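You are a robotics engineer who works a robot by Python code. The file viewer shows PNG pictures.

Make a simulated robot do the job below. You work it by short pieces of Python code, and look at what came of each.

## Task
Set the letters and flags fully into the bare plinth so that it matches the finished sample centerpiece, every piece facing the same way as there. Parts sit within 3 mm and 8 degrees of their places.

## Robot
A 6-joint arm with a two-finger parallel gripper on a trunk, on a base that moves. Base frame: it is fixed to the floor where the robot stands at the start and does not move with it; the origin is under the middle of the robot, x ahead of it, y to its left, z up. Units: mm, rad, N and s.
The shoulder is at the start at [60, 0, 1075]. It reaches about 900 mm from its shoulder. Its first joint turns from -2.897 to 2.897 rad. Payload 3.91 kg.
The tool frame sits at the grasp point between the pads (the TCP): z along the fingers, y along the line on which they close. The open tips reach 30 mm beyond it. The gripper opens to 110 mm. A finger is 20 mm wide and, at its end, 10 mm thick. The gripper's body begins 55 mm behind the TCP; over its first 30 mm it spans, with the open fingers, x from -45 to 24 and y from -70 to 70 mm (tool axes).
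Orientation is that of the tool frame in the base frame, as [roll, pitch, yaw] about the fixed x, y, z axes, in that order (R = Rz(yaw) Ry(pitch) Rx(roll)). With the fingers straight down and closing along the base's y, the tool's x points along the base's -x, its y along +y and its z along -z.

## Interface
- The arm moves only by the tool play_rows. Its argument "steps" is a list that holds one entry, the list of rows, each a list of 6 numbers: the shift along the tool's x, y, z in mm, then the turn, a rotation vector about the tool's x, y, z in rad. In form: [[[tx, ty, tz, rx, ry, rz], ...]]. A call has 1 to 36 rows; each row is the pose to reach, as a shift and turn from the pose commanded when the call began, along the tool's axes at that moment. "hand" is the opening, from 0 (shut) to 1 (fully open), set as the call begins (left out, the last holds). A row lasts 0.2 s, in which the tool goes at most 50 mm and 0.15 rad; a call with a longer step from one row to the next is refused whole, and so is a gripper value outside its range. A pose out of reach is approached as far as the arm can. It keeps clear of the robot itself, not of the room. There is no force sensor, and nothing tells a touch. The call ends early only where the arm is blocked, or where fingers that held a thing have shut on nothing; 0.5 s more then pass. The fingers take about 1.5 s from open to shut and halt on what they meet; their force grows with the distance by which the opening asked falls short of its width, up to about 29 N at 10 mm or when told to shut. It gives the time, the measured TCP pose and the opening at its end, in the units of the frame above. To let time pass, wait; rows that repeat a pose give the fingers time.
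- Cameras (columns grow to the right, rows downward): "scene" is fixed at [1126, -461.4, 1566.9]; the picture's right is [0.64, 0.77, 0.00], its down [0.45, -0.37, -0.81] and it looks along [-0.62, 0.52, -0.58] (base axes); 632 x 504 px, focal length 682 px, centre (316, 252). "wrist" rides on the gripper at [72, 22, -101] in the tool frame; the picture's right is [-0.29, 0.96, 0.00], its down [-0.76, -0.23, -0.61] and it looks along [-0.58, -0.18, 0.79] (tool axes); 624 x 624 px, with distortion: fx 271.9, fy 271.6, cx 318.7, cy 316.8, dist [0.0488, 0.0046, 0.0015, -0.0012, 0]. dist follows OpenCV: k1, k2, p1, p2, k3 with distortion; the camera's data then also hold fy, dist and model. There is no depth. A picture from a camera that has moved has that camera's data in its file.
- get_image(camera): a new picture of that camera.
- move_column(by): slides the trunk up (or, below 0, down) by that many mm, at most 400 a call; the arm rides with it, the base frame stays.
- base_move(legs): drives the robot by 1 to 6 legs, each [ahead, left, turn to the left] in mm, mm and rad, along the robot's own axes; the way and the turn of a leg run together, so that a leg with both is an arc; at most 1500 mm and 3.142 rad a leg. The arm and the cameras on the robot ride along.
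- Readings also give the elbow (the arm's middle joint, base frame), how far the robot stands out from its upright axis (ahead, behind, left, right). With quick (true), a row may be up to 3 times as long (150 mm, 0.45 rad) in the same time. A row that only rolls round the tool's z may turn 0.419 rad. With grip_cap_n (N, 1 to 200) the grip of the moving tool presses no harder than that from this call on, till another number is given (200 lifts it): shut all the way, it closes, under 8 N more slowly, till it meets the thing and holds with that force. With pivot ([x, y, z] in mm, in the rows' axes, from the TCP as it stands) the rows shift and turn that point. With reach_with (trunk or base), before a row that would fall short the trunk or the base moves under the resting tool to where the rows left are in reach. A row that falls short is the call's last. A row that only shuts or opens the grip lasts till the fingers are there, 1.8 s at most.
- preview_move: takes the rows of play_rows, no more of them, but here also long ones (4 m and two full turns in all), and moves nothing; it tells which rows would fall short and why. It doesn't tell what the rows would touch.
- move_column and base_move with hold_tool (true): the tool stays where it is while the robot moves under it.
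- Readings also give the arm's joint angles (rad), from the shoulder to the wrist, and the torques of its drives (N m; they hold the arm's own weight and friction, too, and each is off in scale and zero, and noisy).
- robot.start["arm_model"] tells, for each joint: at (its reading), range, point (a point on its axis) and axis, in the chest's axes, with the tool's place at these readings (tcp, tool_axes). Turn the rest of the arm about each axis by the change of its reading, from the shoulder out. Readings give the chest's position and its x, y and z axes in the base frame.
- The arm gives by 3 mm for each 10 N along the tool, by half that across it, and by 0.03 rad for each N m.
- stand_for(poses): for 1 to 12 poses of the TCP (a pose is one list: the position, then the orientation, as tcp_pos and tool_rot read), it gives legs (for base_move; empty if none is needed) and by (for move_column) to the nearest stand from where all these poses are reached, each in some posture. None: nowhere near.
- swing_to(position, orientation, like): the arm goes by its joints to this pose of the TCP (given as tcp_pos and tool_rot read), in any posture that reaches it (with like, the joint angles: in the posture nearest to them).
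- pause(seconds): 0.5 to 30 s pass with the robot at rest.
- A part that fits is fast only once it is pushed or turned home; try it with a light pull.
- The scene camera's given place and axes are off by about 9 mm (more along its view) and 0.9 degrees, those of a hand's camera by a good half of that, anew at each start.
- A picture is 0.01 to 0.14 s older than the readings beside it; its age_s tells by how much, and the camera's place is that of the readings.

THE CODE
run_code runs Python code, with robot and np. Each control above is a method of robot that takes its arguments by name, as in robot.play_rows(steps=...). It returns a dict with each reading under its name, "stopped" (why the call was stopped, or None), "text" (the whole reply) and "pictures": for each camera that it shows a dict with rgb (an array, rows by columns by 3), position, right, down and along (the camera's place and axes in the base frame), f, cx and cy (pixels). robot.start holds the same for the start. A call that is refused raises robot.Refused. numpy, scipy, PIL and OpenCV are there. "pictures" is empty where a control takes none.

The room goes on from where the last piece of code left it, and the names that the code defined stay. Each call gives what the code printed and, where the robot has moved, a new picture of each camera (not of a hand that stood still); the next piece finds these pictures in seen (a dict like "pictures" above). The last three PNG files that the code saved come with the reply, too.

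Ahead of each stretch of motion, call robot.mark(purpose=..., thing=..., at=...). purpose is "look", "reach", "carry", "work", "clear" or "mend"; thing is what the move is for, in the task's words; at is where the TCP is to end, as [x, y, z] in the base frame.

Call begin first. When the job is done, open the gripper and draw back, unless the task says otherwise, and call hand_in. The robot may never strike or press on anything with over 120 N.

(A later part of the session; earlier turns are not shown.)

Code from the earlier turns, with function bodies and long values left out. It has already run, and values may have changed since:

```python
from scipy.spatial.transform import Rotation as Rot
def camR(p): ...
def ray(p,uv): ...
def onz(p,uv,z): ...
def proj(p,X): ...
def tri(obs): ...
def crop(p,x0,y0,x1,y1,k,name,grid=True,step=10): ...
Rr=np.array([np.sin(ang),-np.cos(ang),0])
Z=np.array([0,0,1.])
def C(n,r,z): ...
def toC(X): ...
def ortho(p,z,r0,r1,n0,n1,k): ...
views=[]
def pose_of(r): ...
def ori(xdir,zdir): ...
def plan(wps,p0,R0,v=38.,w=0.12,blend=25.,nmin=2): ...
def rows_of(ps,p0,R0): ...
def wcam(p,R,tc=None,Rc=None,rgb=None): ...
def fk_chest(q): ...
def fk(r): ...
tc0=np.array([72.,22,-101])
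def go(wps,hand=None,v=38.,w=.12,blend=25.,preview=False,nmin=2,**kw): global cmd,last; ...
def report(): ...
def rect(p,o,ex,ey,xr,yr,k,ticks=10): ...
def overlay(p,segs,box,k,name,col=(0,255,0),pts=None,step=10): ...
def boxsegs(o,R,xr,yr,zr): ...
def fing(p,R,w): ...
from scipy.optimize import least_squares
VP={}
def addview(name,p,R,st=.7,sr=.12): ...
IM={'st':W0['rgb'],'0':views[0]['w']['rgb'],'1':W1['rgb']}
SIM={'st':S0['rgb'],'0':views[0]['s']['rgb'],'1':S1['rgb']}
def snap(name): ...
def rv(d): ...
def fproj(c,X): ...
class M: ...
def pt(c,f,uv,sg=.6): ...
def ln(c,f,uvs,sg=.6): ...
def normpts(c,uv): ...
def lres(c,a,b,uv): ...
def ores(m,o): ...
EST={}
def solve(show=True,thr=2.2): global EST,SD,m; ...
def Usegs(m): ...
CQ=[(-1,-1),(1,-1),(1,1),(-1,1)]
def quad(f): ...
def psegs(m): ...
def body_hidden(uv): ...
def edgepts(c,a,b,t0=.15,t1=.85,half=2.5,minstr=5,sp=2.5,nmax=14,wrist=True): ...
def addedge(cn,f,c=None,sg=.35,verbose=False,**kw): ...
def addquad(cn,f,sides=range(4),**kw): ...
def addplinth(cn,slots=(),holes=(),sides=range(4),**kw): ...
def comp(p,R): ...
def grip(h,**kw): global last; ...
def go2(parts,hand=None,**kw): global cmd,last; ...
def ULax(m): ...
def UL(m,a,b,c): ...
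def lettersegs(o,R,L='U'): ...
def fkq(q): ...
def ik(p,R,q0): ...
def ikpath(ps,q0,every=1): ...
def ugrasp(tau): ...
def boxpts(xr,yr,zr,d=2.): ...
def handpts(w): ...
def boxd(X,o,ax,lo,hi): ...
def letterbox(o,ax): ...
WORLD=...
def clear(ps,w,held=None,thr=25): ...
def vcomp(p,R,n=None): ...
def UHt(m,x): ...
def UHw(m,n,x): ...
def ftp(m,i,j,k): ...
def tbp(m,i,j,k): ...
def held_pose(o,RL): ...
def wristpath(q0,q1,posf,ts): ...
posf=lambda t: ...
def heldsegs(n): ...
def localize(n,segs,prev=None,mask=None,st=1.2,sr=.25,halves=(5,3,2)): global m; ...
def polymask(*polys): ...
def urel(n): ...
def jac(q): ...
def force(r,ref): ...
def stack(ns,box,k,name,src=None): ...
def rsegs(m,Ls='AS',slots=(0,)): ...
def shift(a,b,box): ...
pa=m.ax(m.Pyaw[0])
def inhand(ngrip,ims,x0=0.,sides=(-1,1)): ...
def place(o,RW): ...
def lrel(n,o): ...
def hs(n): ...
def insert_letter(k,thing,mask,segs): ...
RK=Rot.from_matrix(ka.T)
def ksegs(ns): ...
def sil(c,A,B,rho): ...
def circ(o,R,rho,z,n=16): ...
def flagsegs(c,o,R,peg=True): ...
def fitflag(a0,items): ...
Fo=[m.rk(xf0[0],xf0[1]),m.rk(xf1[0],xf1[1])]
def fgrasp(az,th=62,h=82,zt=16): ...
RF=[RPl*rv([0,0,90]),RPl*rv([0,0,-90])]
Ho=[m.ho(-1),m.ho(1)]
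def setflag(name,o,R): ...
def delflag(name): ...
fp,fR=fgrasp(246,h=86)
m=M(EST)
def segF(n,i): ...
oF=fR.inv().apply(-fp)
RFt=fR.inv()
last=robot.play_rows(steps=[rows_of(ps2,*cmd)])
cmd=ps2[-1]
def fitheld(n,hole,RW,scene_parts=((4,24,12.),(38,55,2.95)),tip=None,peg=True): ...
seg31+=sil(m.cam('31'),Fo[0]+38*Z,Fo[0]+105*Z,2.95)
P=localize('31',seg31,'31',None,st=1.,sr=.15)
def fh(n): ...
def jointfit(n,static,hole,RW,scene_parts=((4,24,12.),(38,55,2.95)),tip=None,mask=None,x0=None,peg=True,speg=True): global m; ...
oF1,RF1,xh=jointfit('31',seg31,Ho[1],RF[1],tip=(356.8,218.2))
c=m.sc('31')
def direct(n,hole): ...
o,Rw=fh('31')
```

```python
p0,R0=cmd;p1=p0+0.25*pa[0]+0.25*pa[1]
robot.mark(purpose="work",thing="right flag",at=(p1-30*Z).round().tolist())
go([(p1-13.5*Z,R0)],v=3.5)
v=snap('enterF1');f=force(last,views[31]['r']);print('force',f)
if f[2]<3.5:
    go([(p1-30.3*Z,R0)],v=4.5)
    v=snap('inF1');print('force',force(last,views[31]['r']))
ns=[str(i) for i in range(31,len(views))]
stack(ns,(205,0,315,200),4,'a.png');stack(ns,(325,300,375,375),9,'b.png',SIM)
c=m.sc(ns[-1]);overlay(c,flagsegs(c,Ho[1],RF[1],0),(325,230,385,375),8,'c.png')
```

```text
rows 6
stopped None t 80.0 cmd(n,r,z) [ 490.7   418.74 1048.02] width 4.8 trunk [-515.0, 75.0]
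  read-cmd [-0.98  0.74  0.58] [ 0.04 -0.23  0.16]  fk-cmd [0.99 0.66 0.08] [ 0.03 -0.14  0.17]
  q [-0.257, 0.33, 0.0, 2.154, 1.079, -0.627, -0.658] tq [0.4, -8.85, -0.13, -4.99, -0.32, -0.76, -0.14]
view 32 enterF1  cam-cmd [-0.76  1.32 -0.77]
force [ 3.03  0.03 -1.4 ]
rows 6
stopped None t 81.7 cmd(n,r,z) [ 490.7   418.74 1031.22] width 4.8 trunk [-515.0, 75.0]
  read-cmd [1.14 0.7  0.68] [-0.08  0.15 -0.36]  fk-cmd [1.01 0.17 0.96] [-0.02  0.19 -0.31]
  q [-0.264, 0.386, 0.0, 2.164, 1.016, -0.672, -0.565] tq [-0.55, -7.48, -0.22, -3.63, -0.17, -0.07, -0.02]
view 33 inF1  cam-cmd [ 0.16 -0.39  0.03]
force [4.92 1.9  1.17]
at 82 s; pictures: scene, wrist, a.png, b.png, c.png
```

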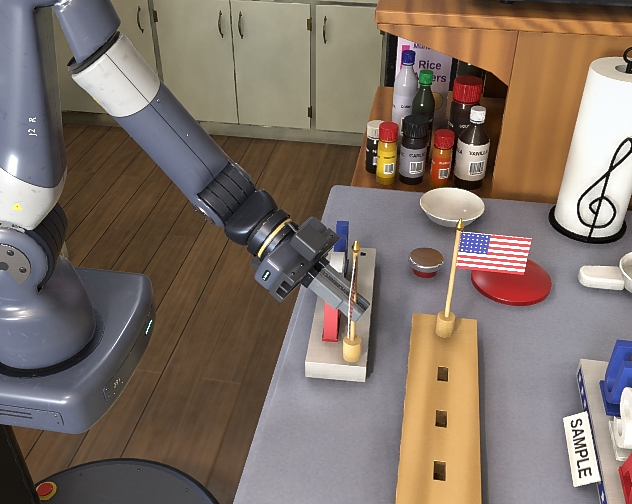

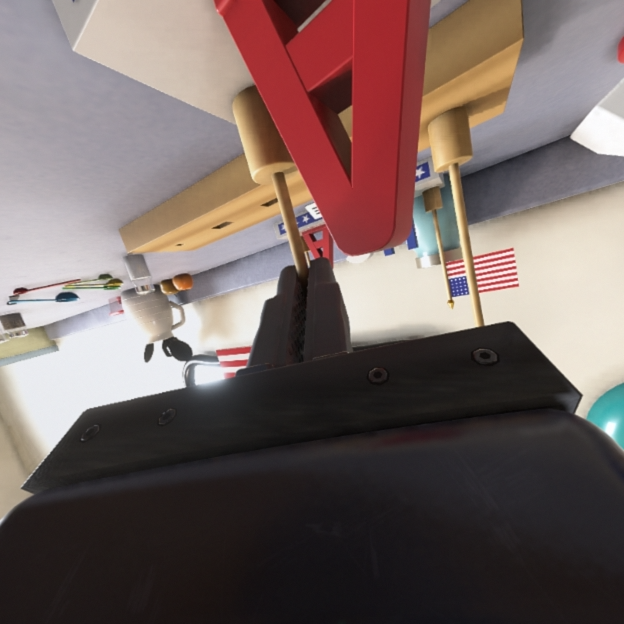

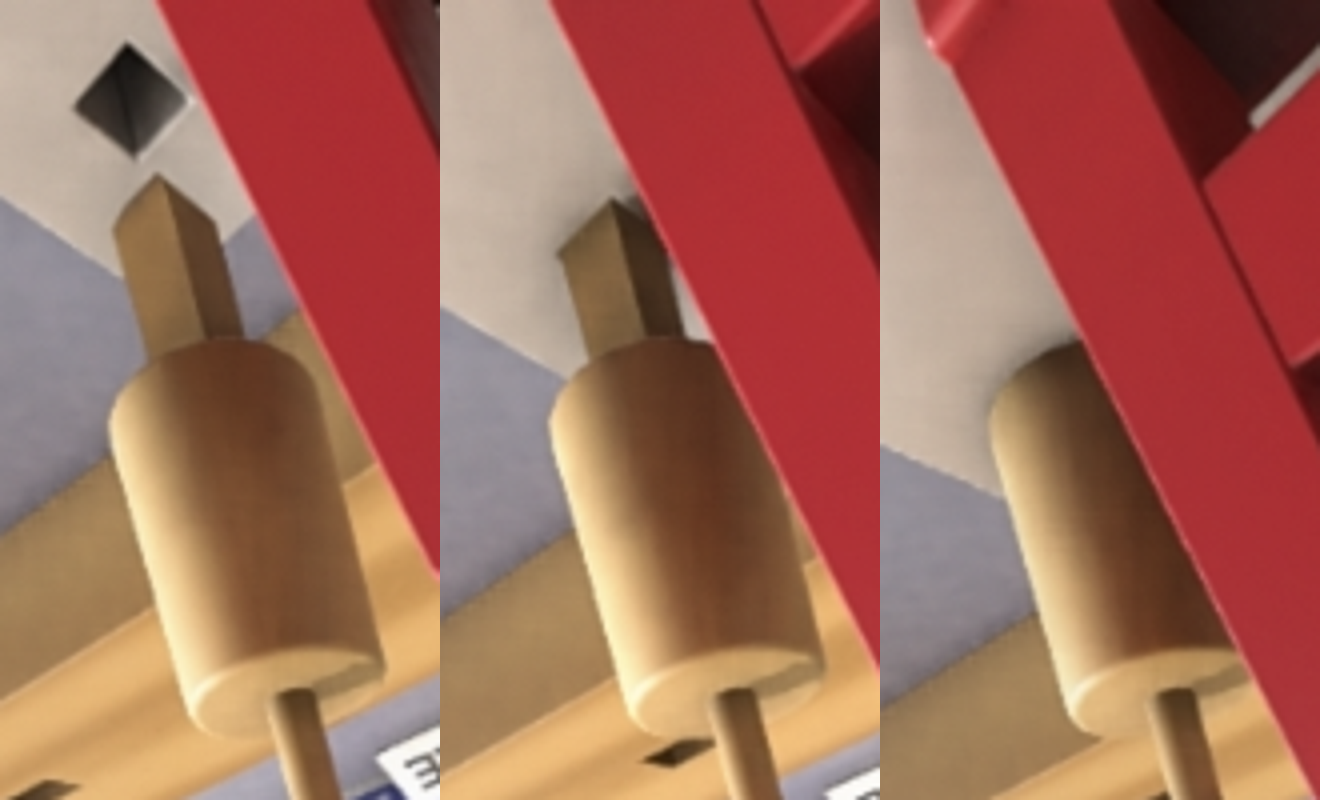

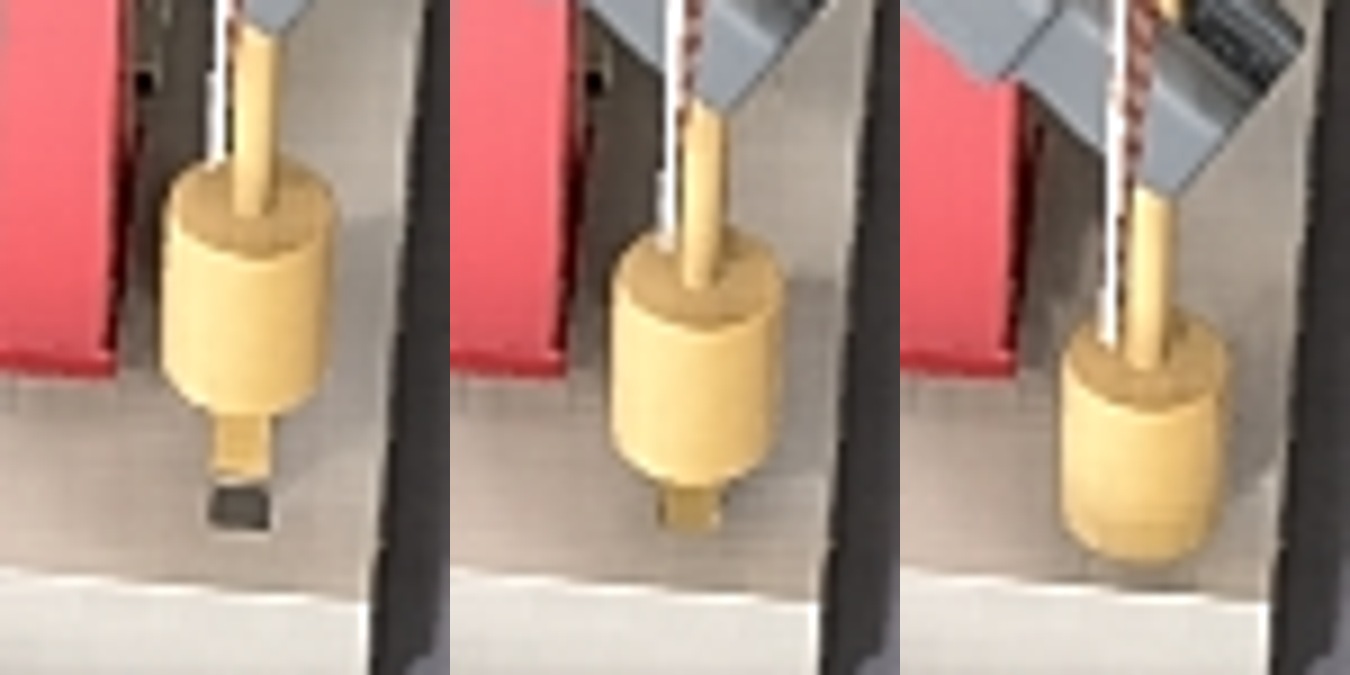

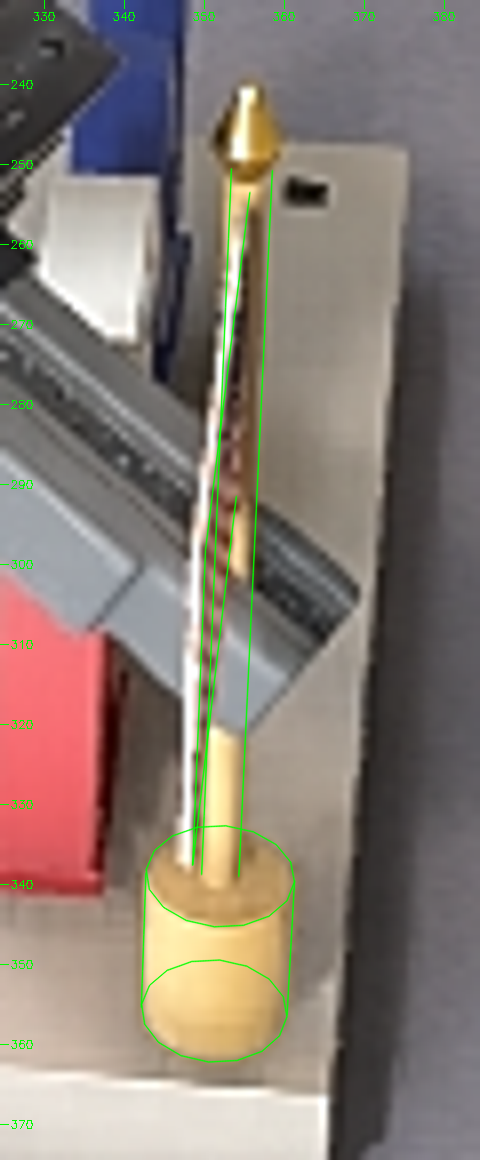

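```python
setflag('f1',Ho[1],RF[1])
fp1,fR1=fp,fR
fp,fR=fgrasp(113,h=86);G0=(Fo[0]+RK.apply(fp),RK*fR)
pre=(G0[0]-G0[1].apply([0,0,30]),G0[1])
p0,R0=cmd;mid=R0*Rot.from_rotvec((R0.inv()*pre[1]).as_rotvec()*.5)
wps=[(p0-R0.apply([0,0,50])+8*Z,R0),(C(490,325,1075),mid),(pre[0]-G0[1].apply([0,0,28]),pre[1]),pre]
ps=plan(wps,*cmd,v=26,w=.11,blend=18)
def clear2(ps,w,held=None,thr=30):
    H=handpts(w);res={}
    if held is not None: H['held']=held
    for i,(p,R) in enumerate(ps):
        for k,X in H.items():
            Y=p+R.apply(X)
            for n,b in WORLD.items():
                d=boxd(Y,*b)
                if d<res.get((k,n),(thr,0))[0]: res[(k,n)]=(round(float(d),1),i)
    print(res);return min([v[0] for v in res.values()]+[thr])
fine=plan(wps,*cmd,v=6.5,w=.0275,blend=18);d=clear2(fine,24);print(len(fine));ikpath(ps+[G0],last['joint angles'],3)
if d>7:
    robot.mark(purpose="clear",thing="right flag",at=wps[0][0].round().tolist())
    grip(0.22)
    robot.mark(purpose="reach",thing="left flag",at=G0[0].round().tolist())
    go(wps,v=26,w=.11,blend=18)
    v=snap('preF0')
    c=m.cam('34');overlay(c,flagsegs(c,Fo[0],RK,0)+ksegs([-1,0,1])+flagsegs(c,Ho[1],RF[1],0),(0,0,520,420),3,'a.png',step=20)
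```

```text
{('fing', 'A'): (10.7, 0), ('fing', 'f1'): (7.9, 0), ('fing', 'f1c'): (9.8, 4), ('body', 'S'): (19.9, 0), ('body', 'A'): (20.5, 0), ('cam', 'U'): (8.4, 30), ('fing', 'f0'): (11.3, 46), ('fing', 'f0c'): (14.1, 46)}
47
0 [ 486.  417. 1035.] [-0.27  0.37  0.    2.18  1.03 -0.67 -0.58] dq 0.02 
3 [ 457.  388. 1065.] [-0.45  0.25  0.    2.17  1.42 -0.78 -0.82] dq 0.19 
6 [ 489.  330. 1074.] [-0.63  0.46  0.    1.83  1.85 -1.12 -0.96] dq 0.12 
9 [ 555.  307. 1065.] [-0.59  0.72  0.    1.43  2.01 -1.34 -1.04] dq 0.14 
12 [ 605.  314. 1048.] [-0.53  0.89  0.    1.16  2.06 -1.46 -1.09] dq 0.03 
14 [ 617.  343. 1031.] [-0.47  0.91  0.    1.18  2.03 -1.39 -1.07] dq 0.05 
stopped None t 82.4 cmd(n,r,z) [ 490.7   418.74 1031.22] width 23.7 trunk [-515.0, 75.0]
  read-cmd [ 1.13 -0.36 -0.82] [-0.1   0.14 -0.41]  fk-cmd [ 0.49  0.3  -0.73] [-0.12  0.14 -0.36]
  q [-0.265, 0.391, 0.0, 2.166, 1.012, -0.677, -0.559] tq [-0.15, -9.55, -0.03, -4.29, -0.27, -0.84, -0.06]
rows 14
stopped None t 86.3 cmd(n,r,z) [ 606.7   318.55 1045.1 ] width 23.7 trunk [-515.0, 75.0]
  read-cmd [-0.85  0.84 -0.6 ] [-0.01 -0.04 -0.27]  fk-cmd [ 0.44  1.41 -0.55] [ 0.08  0.11 -0.09]
  q [-0.515, 0.897, 0.0, 1.164, 2.058, -1.443, -1.08] tq [-0.26, -19.31, 0.09, -6.23, -0.89, -0.41, -0.04]
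view 34 preF0  cam-cmd [-0.78  1.08 -0.04]
at 86 s; pictures: scene, wrist, a.png
```

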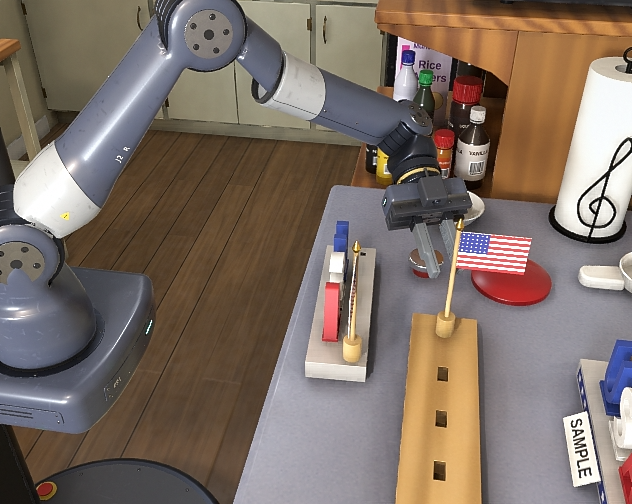

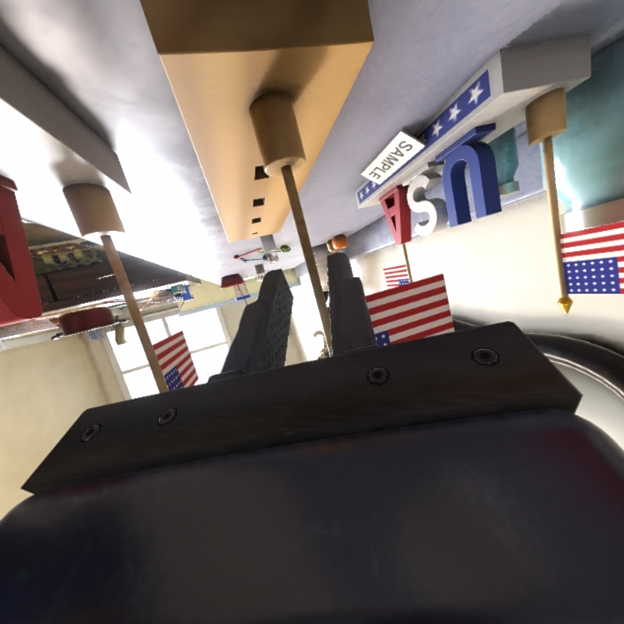

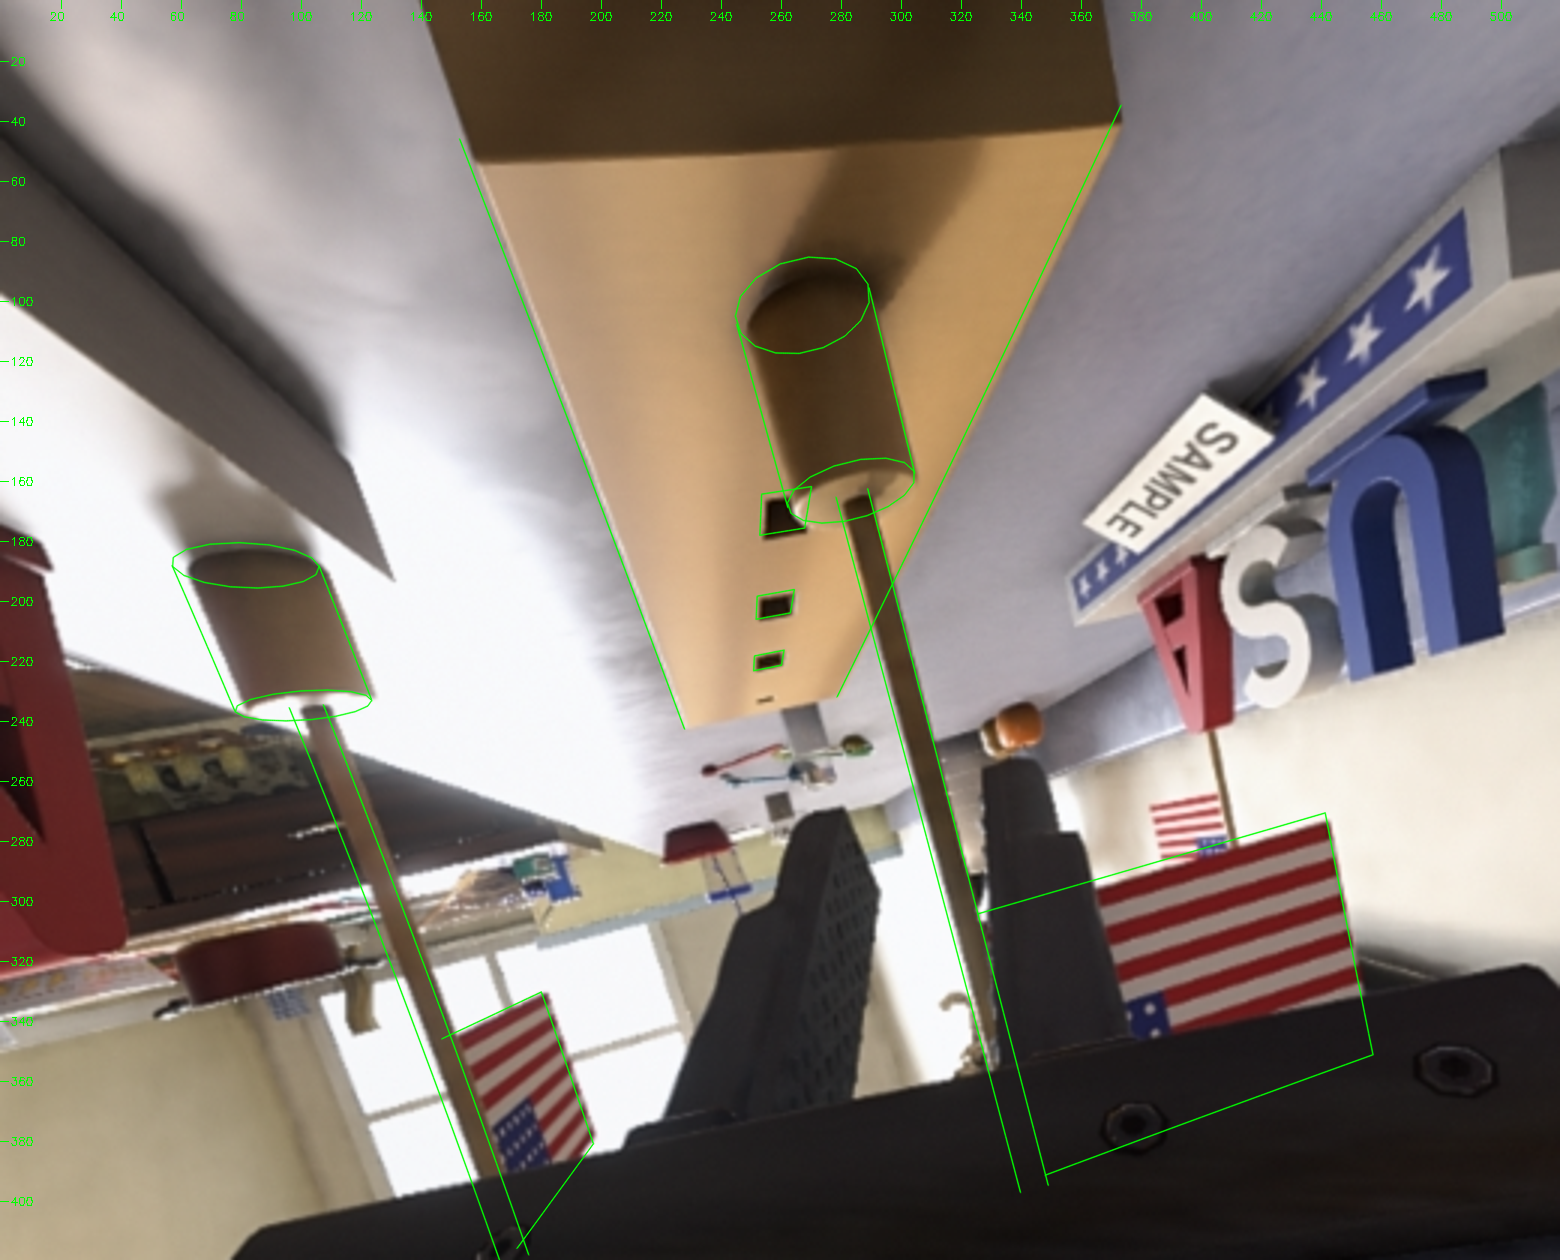

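```python
def seg0(n,own=True):
    c=m.cam(n);s_=ksegs([0,1])+[(m.kc(-1,-1),m.kc(-1,1)),(m.kc(1,-1),m.kc(1,1)),(m.pl(20,m.Pdim[1]/2),m.pc(1,1)),(m.pc(1,1,1),m.pc(1,1,0))]+sil(c,Ho[1]+3*Z,Ho[1]+27*Z,11.6)
    return s_+(sil(c,Fo[0]+36*Z,Fo[0]+68*Z,2.7) if own else [])
EST['vt34']=C(-1.5,-1.5,-1.3);EST['vr34']=np.zeros(3);m=M(EST)
P=localize('34',seg0('34'),'34',None)
overlay(m.cam('34'),flagsegs(m.cam('34'),Fo[0],RK,0)[:36]+seg0('34'),(0,0,420,320),3,'a.png',step=20,pts=P)
robot.mark(purpose="reach",thing="left flag",at=G0[0].round().tolist())
go([vcomp(*G0)],v=14)
v=snap('atF0');localize('35',seg0('35'),'34',None)
p,R=m.tool('35');e=R.inv().apply(Fo[0]+86*Z-p);print('pole in tool',e,R.inv().apply(Z)*57.3)
oF=fR.inv().apply(-fp);RFt=fR.inv();PL0=(Ho[0]+RF[0].apply(fp),RF[0]*fR)
if abs(e[1])<1.3:
    grip(0);v=snap('gripF0');localize('36',seg0('36',False),'35',None)
    if 4<last['width']<6.5:
        robot.mark(purpose="carry",thing="left flag",at=PL0[0].round().tolist())
        go([(cmd[0]+38*Z,cmd[1])],v=11);v=snap('liftF0')
        overlay(dict(m.cam('T'),rgb=IM['37']),flagsegs(m.cam('T'),oF,RFt),(215,30,325,200),6,'b.png')
        stack(['35','36','37'],(420,185,540,345),4,'c.png',SIM)
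```

```text
loc 34 [-1.25 -2.27 -0.99] [-0.18  0.11  0.1 ] n 176 med res px 0.23 vis-cmd [-0.82 -0.86 -1.53]
rows 4
stopped None t 87.6 cmd(n,r,z) [ 617.76  343.84 1032.55] width 23.7 trunk [-515.0, 75.0]
  read-cmd [ 0.04  1.23 -1.05] [-0.12  0.17 -0.27]  fk-cmd [-0.19  2.13 -0.64] [-0.09  0.22 -0.18]
  q [-0.464, 0.911, 0.0, 1.182, 2.033, -1.391, -1.073] tq [0.39, -20.23, -0.28, -5.81, -0.99, -0.38, 0.0]
view 35 atF0  cam-cmd [-0.61 -0.07 -0.82]
loc 35 [-0.65 -3.18 -0.76] [-0.16  0.08  0.17] n 170 med res px 0.25 vis-cmd [-0.84 -1.05 -1.4 ]
pole in tool [ 0.08 -0.05 16.23] [-50.67   0.02 -26.75]
stopped None t 88.3 cmd(n,r,z) [ 617.76  343.84 1032.55] width 4.7 trunk [-515.0, 75.0]
  read-cmd [ 0.34  1.49 -0.95] [-0.23  0.19 -0.03]  fk-cmd [0.45 1.91 0.04] [-0.12  0.25 -0.1 ]
  q [-0.464, 0.911, 0.0, 1.18, 2.032, -1.391, -1.075] tq [-0.05, -19.35, -0.13, -6.49, -0.89, -0.47, -0.01]
view 36 gripF0  cam-cmd [-0.31  0.19 -0.82]
loc 36 [-1.16 -2.83 -1.24] [-0.17  0.03  0.15] n 136 med res px 0.22 vis-cmd [-0.71 -0.93 -1.2 ]
rows 6
stopped None t 89.9 cmd(n,r,z) [ 617.76  343.84 1070.55] width 4.7 trunk [-515.0, 75.0]
  read-cmd [ 0.34  0.57 -0.75] [-0.23  0.19 -0.03]  fk-cmd [ 0.78  1.74 -0.26] [-0.12  0.25 -0.14]
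  q [-0.464, 0.855, 0.0, 1.155, 2.044, -1.428, -1.148] tq [-0.07, -18.44, -0.01, -6.76, -0.94, -0.51, -0.08]
view 37 liftF0  cam-cmd [ 0.14  0.44 -0.42]
at 90 s; pictures: scene, wrist, a.png, b.png, c.png
```

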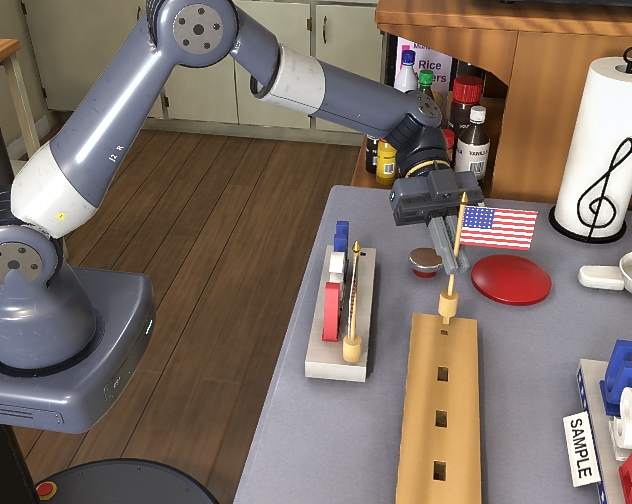

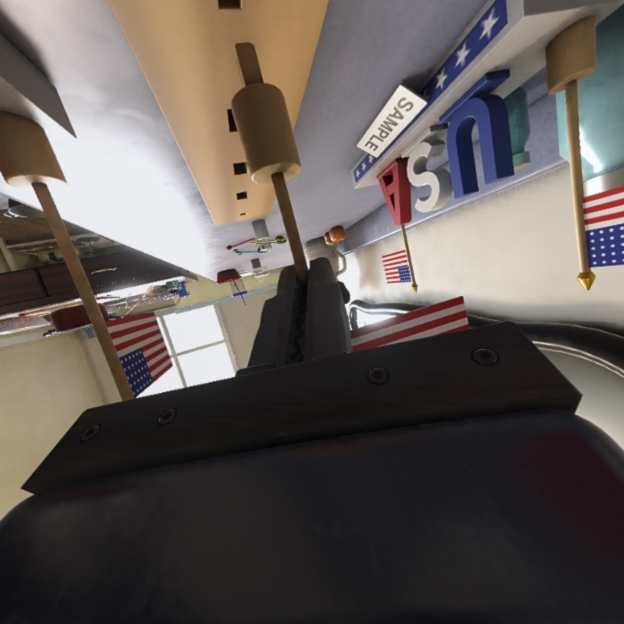

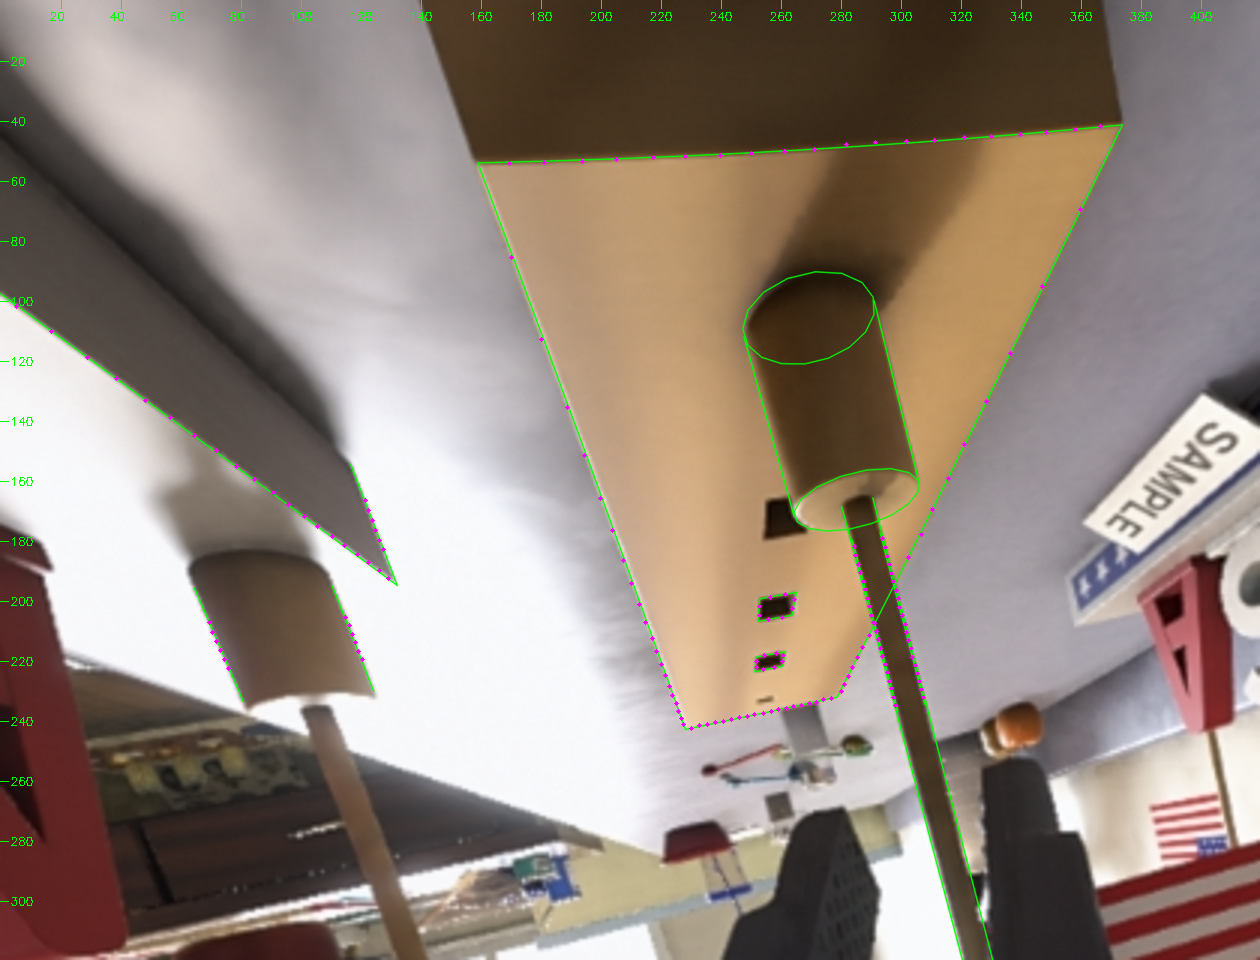

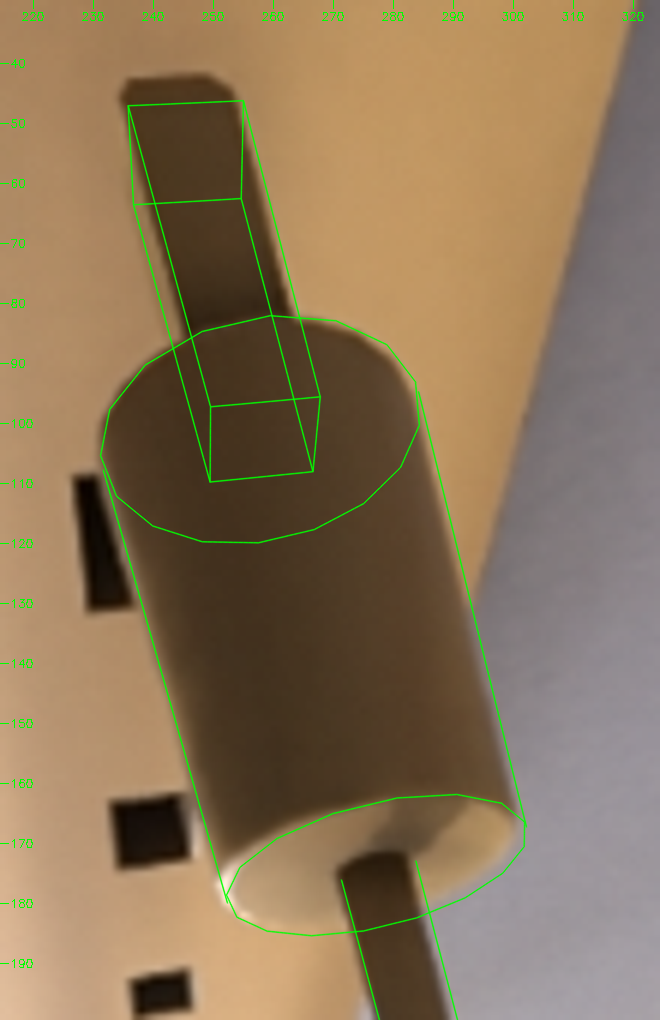

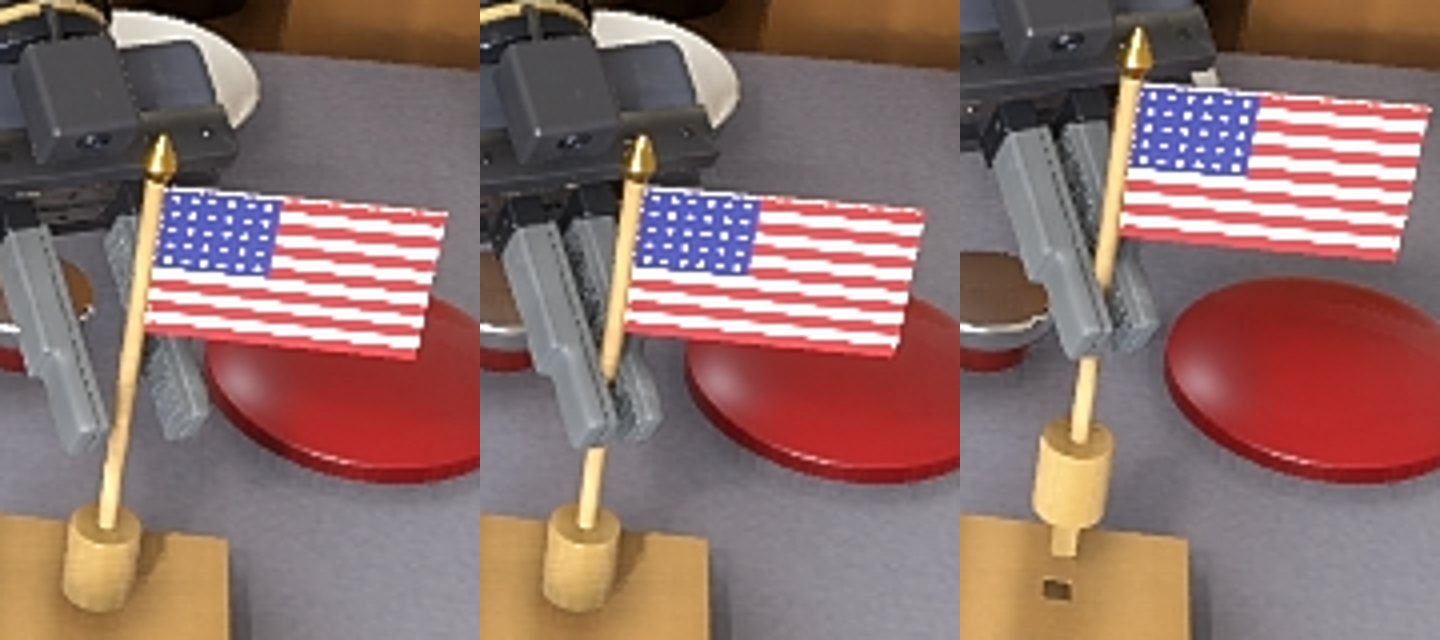

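```python
delflag('f0')
heldF=oF+RFt.apply(np.vstack([boxpts((-4,4),(-4,4),(-21,186),4),boxpts((-12,12),(-12,12),(0,30),4),boxpts((-1,1),(0,87),(110,169),5)]))
HOV=(PL0[0]+30*Z,PL0[1]);p0,R0=cmd
rr=(R0.inv()*HOV[1]).as_rotvec()
wps=[(C(555,270,1082),R0*Rot.from_rotvec(rr*.48)),(HOV[0]+16*Z,HOV[1]),HOV]
ps=plan(wps,*cmd,v=24,w=.11,blend=25);ikpath(ps+[PL0],last['joint angles'],2)
d=clear2(plan(wps,*cmd,v=12,w=.055,blend=25),6,heldF,40)
if d>8:
    robot.mark(purpose="carry",thing="left flag",at=PL0[0].round().tolist())
    go(wps,v=24,w=.11,blend=25)
    v=snap('hoverF0')
    def fh(n): p,R=m.tool(n);return p+R.apply(oF),R*RFt
    c=m.cam('38');overlay(c,flagsegs(c,*fh('38'))+psegs(m)+quad(m.kc),(0,0,450,260),3,'a.png',step=20)
    c=m.sc('38');overlay(c,flagsegs(c,*fh('38'))+psegs(m),(325,110,400,275),7,'b.png');crop(c,325,110,400,275,7,'c.png')
```

```text
0 [ 616.  341. 1071.] [-0.47  0.84  0.    1.18  2.04 -1.41 -1.15] dq 0.02 
2 [ 601.  324. 1074.] [-0.52  0.75  0.    1.34  1.97 -1.26 -1.14] dq 0.09 
4 [ 584.  304. 1077.] [-0.56  0.65  0.    1.5   1.88 -1.1  -1.13] dq 0.08 
6 [ 567.  284. 1080.] [-0.58  0.56  0.    1.64  1.76 -0.95 -1.12] dq 0.08 
8 [ 549.  264. 1082.] [-0.6   0.48  0.    1.77  1.62 -0.79 -1.08] dq 0.08 
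10 [ 530.  246. 1081.] [-0.6   0.41  0.    1.88  1.43 -0.62 -1.01] dq 0.11 
12 [ 511.  227. 1079.] [-0.58  0.35  0.    1.97  1.14 -0.47 -0.86] dq 0.16 
14 [ 492.  209. 1078.] [-0.55  0.31  0.    2.03  0.68 -0.34 -0.53] dq 0.26 
16 [ 480.  197. 1067.] [-0.52  0.33  0.    2.06  0.2  -0.34 -0.16] dq 0.14 
18 [ 480.  197. 1032.] [-0.52  0.43  0.    2.09  0.15 -0.46 -0.1 ] dq 0.11 
{('held', 'rack'): (18.8, 0), ('cam', 'U'): (19.2, 10), ('held', 'plinth'): (9.2, 32), ('held', 'U'): (14.7, 29), ('fing', 'U'): (37.0, 32), ('held', 'table'): (37.0, 32)}
rows 18
stopped None t 93.7 cmd(n,r,z) [ 479.58  197.19 1061.52] width 4.7 trunk [-515.0, 75.0]
  read-cmd [-0.03  0.68  0.68] [-0.04 -0.18 -0.27]  fk-cmd [0.98 1.63 0.38] [ 0.01 -0.13 -0.23]
  q [-0.518, 0.34, 0.0, 2.068, 0.19, -0.351, -0.143] tq [0.08, -9.95, -0.01, -5.73, -0.04, -0.97, -0.06]
view 38 hoverF0  cam-cmd [ 0.63 -0.18 -0.37]
at 94 s; pictures: scene, wrist, a.png, b.png, c.png
```

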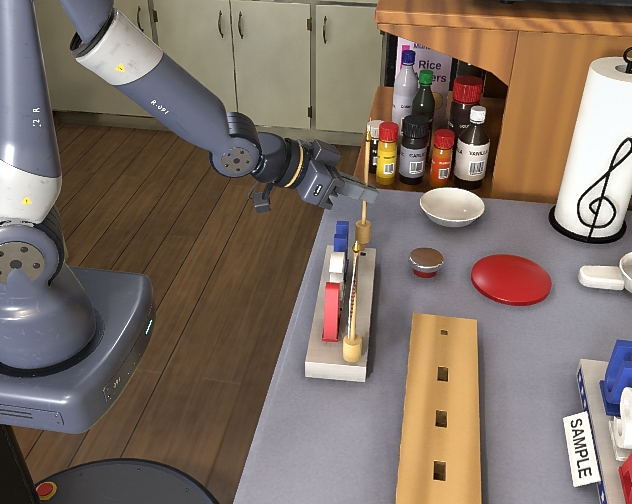

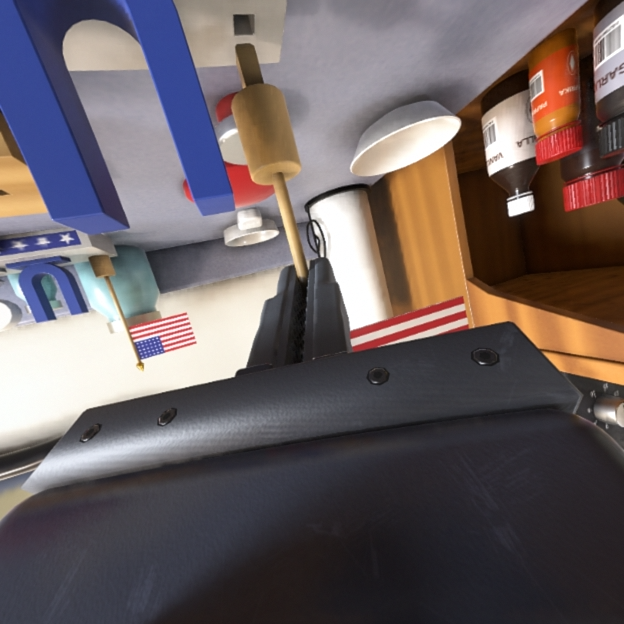

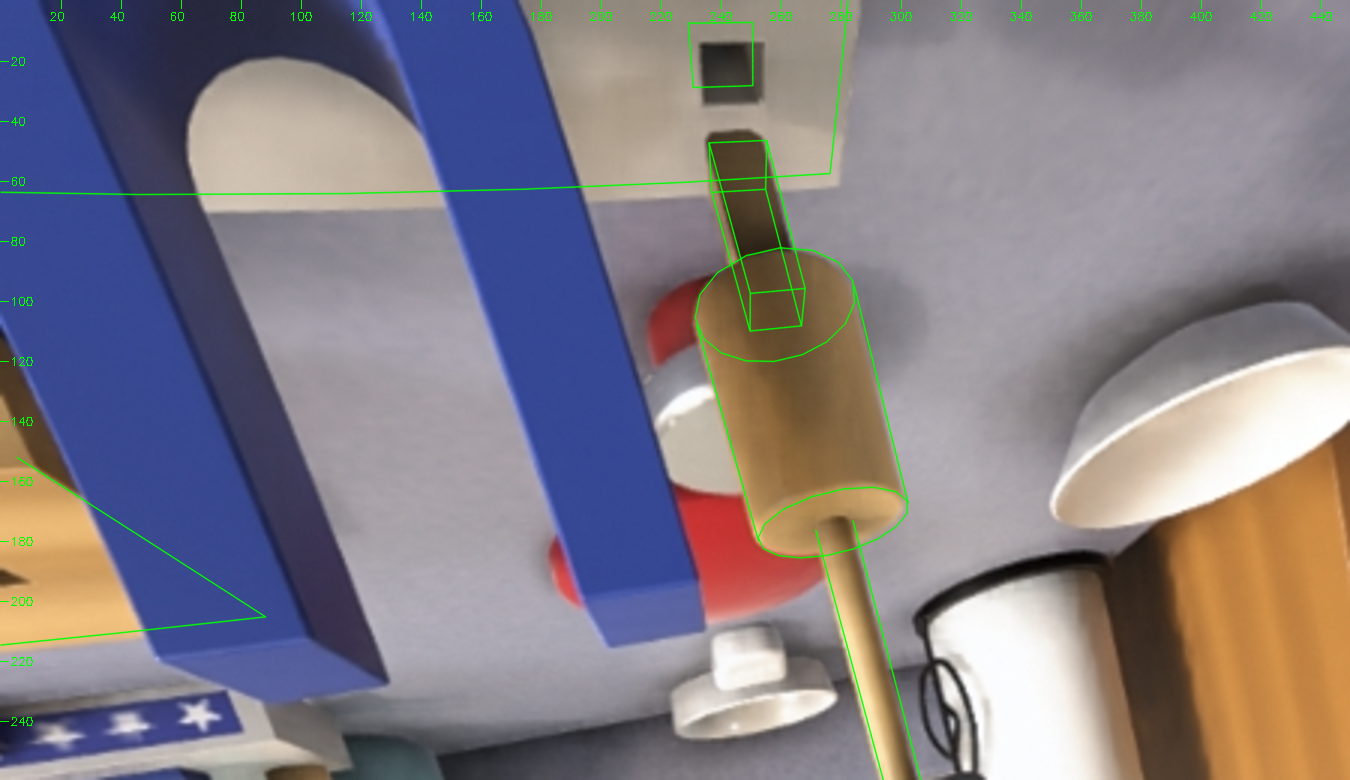

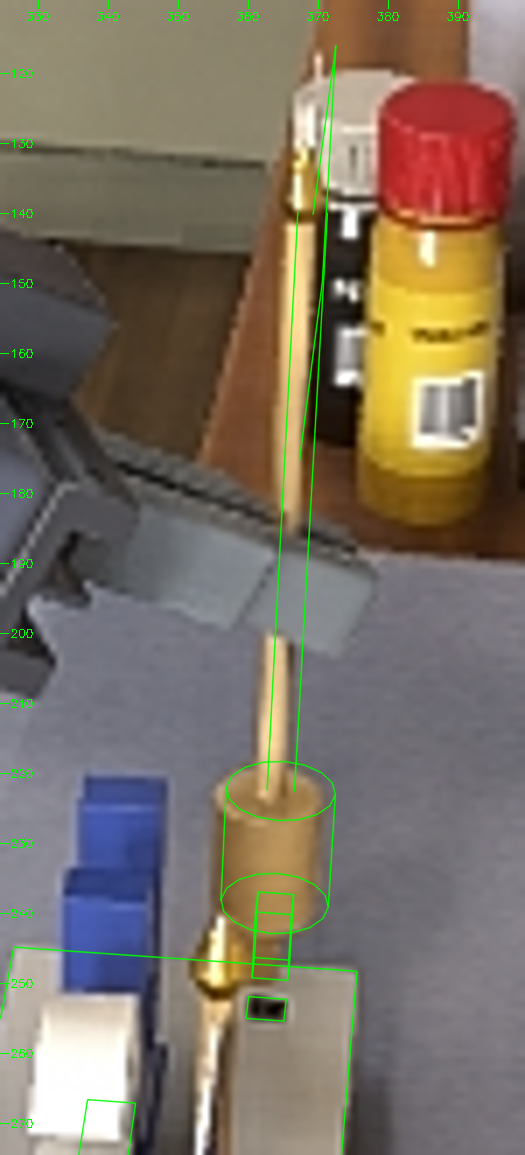

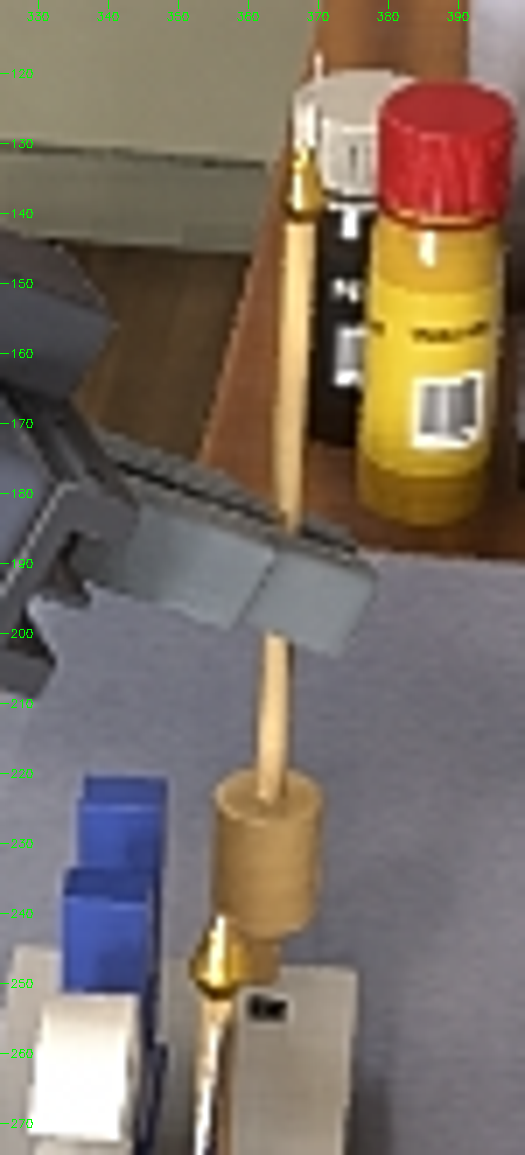

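```python
UW=lambda a,b,c:m.sl(-1)+np.array([a,b,c])@pa
seg38=quad(lambda i,j:m.ho(-1,i,j))+[(m.pl(-m.Pdim[0]/2,15),m.pc(-1,1)),(m.pl(-92,m.Pdim[1]/2),m.pl(-110,m.Pdim[1]/2)),(m.pl(-35,m.Pdim[1]/2),m.pl(-66,m.Pdim[1]/2)),
  (UW(-23.8,-9,35),UW(-23.8,-9,75)),(UW(23.8,-9,45),UW(23.8,-9,75)),(UW(-23.8,9,77.5),UW(-12.2,9,77.5)),(UW(12.2,9,35),UW(12.2,9,75)),(m.rk(-150,m.Kdim[1]/2),m.rk(-110,m.Kdim[1]/2))]
EST['vt38']=C(-2,1,-1.5);EST['vr38']=np.zeros(3);m=M(EST)
P=localize('38',seg38,'38',None,st=1,sr=.2)
o,Rw=fh('38');print('peg tip rel hole',pa@(o+Rw.apply(-20*Z)-Ho[0]),pa@np.degrees((Rw*RF[0].inv()).as_rotvec()))
direct('38',Ho[0])
c=m.cam('38');overlay(c,flagsegs(c,Ho[0]+29*Z,RF[0])+seg38,(190,0,330,200),6,'a.png',pts=P)
c=m.sc('38');overlay(c,flagsegs(c,Ho[0]+29*Z,RF[0])+psegs(m),(348,200,380,262),18,'b.png',step=5);crop(c,348,200,380,262,18,'c.png',step=5)
```

```text
loc 38 [-0.93  1.1  -1.21] [-0.03 -0.04 -0.13] n 122 med res px 0.12 vis-cmd [ 0.06  2.72 -0.83]
peg tip rel hole [ 2.83 -0.38  9.13] [-0.17 -0.01 -0.36]
wrist peg dir(a,b) [0.98 0.21] edges [0.42] offset from hole axis 3.11
wrist collar dir(a,b) [0.98 0.21] edges [0.3  0.49] offset from hole axis 3.09
wrist pole dir(a,b) [0.98 0.21] edges [0.57 0.56] offset from hole axis 3.28
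scene peg dir(a,b) [-0.03  1.  ] edges [-0.49 -1.18] offset from hole axis -1.30
scene collar dir(a,b) [-0.03  1.  ] edges [-0.97 -1.3 ] offset from hole axis -1.51
scene pole dir(a,b) [-0.03  1.  ] edges [-1.8  -1.05] offset from hole axis -1.70
at 94 s; pictures: a.png, b.png, c.png
```

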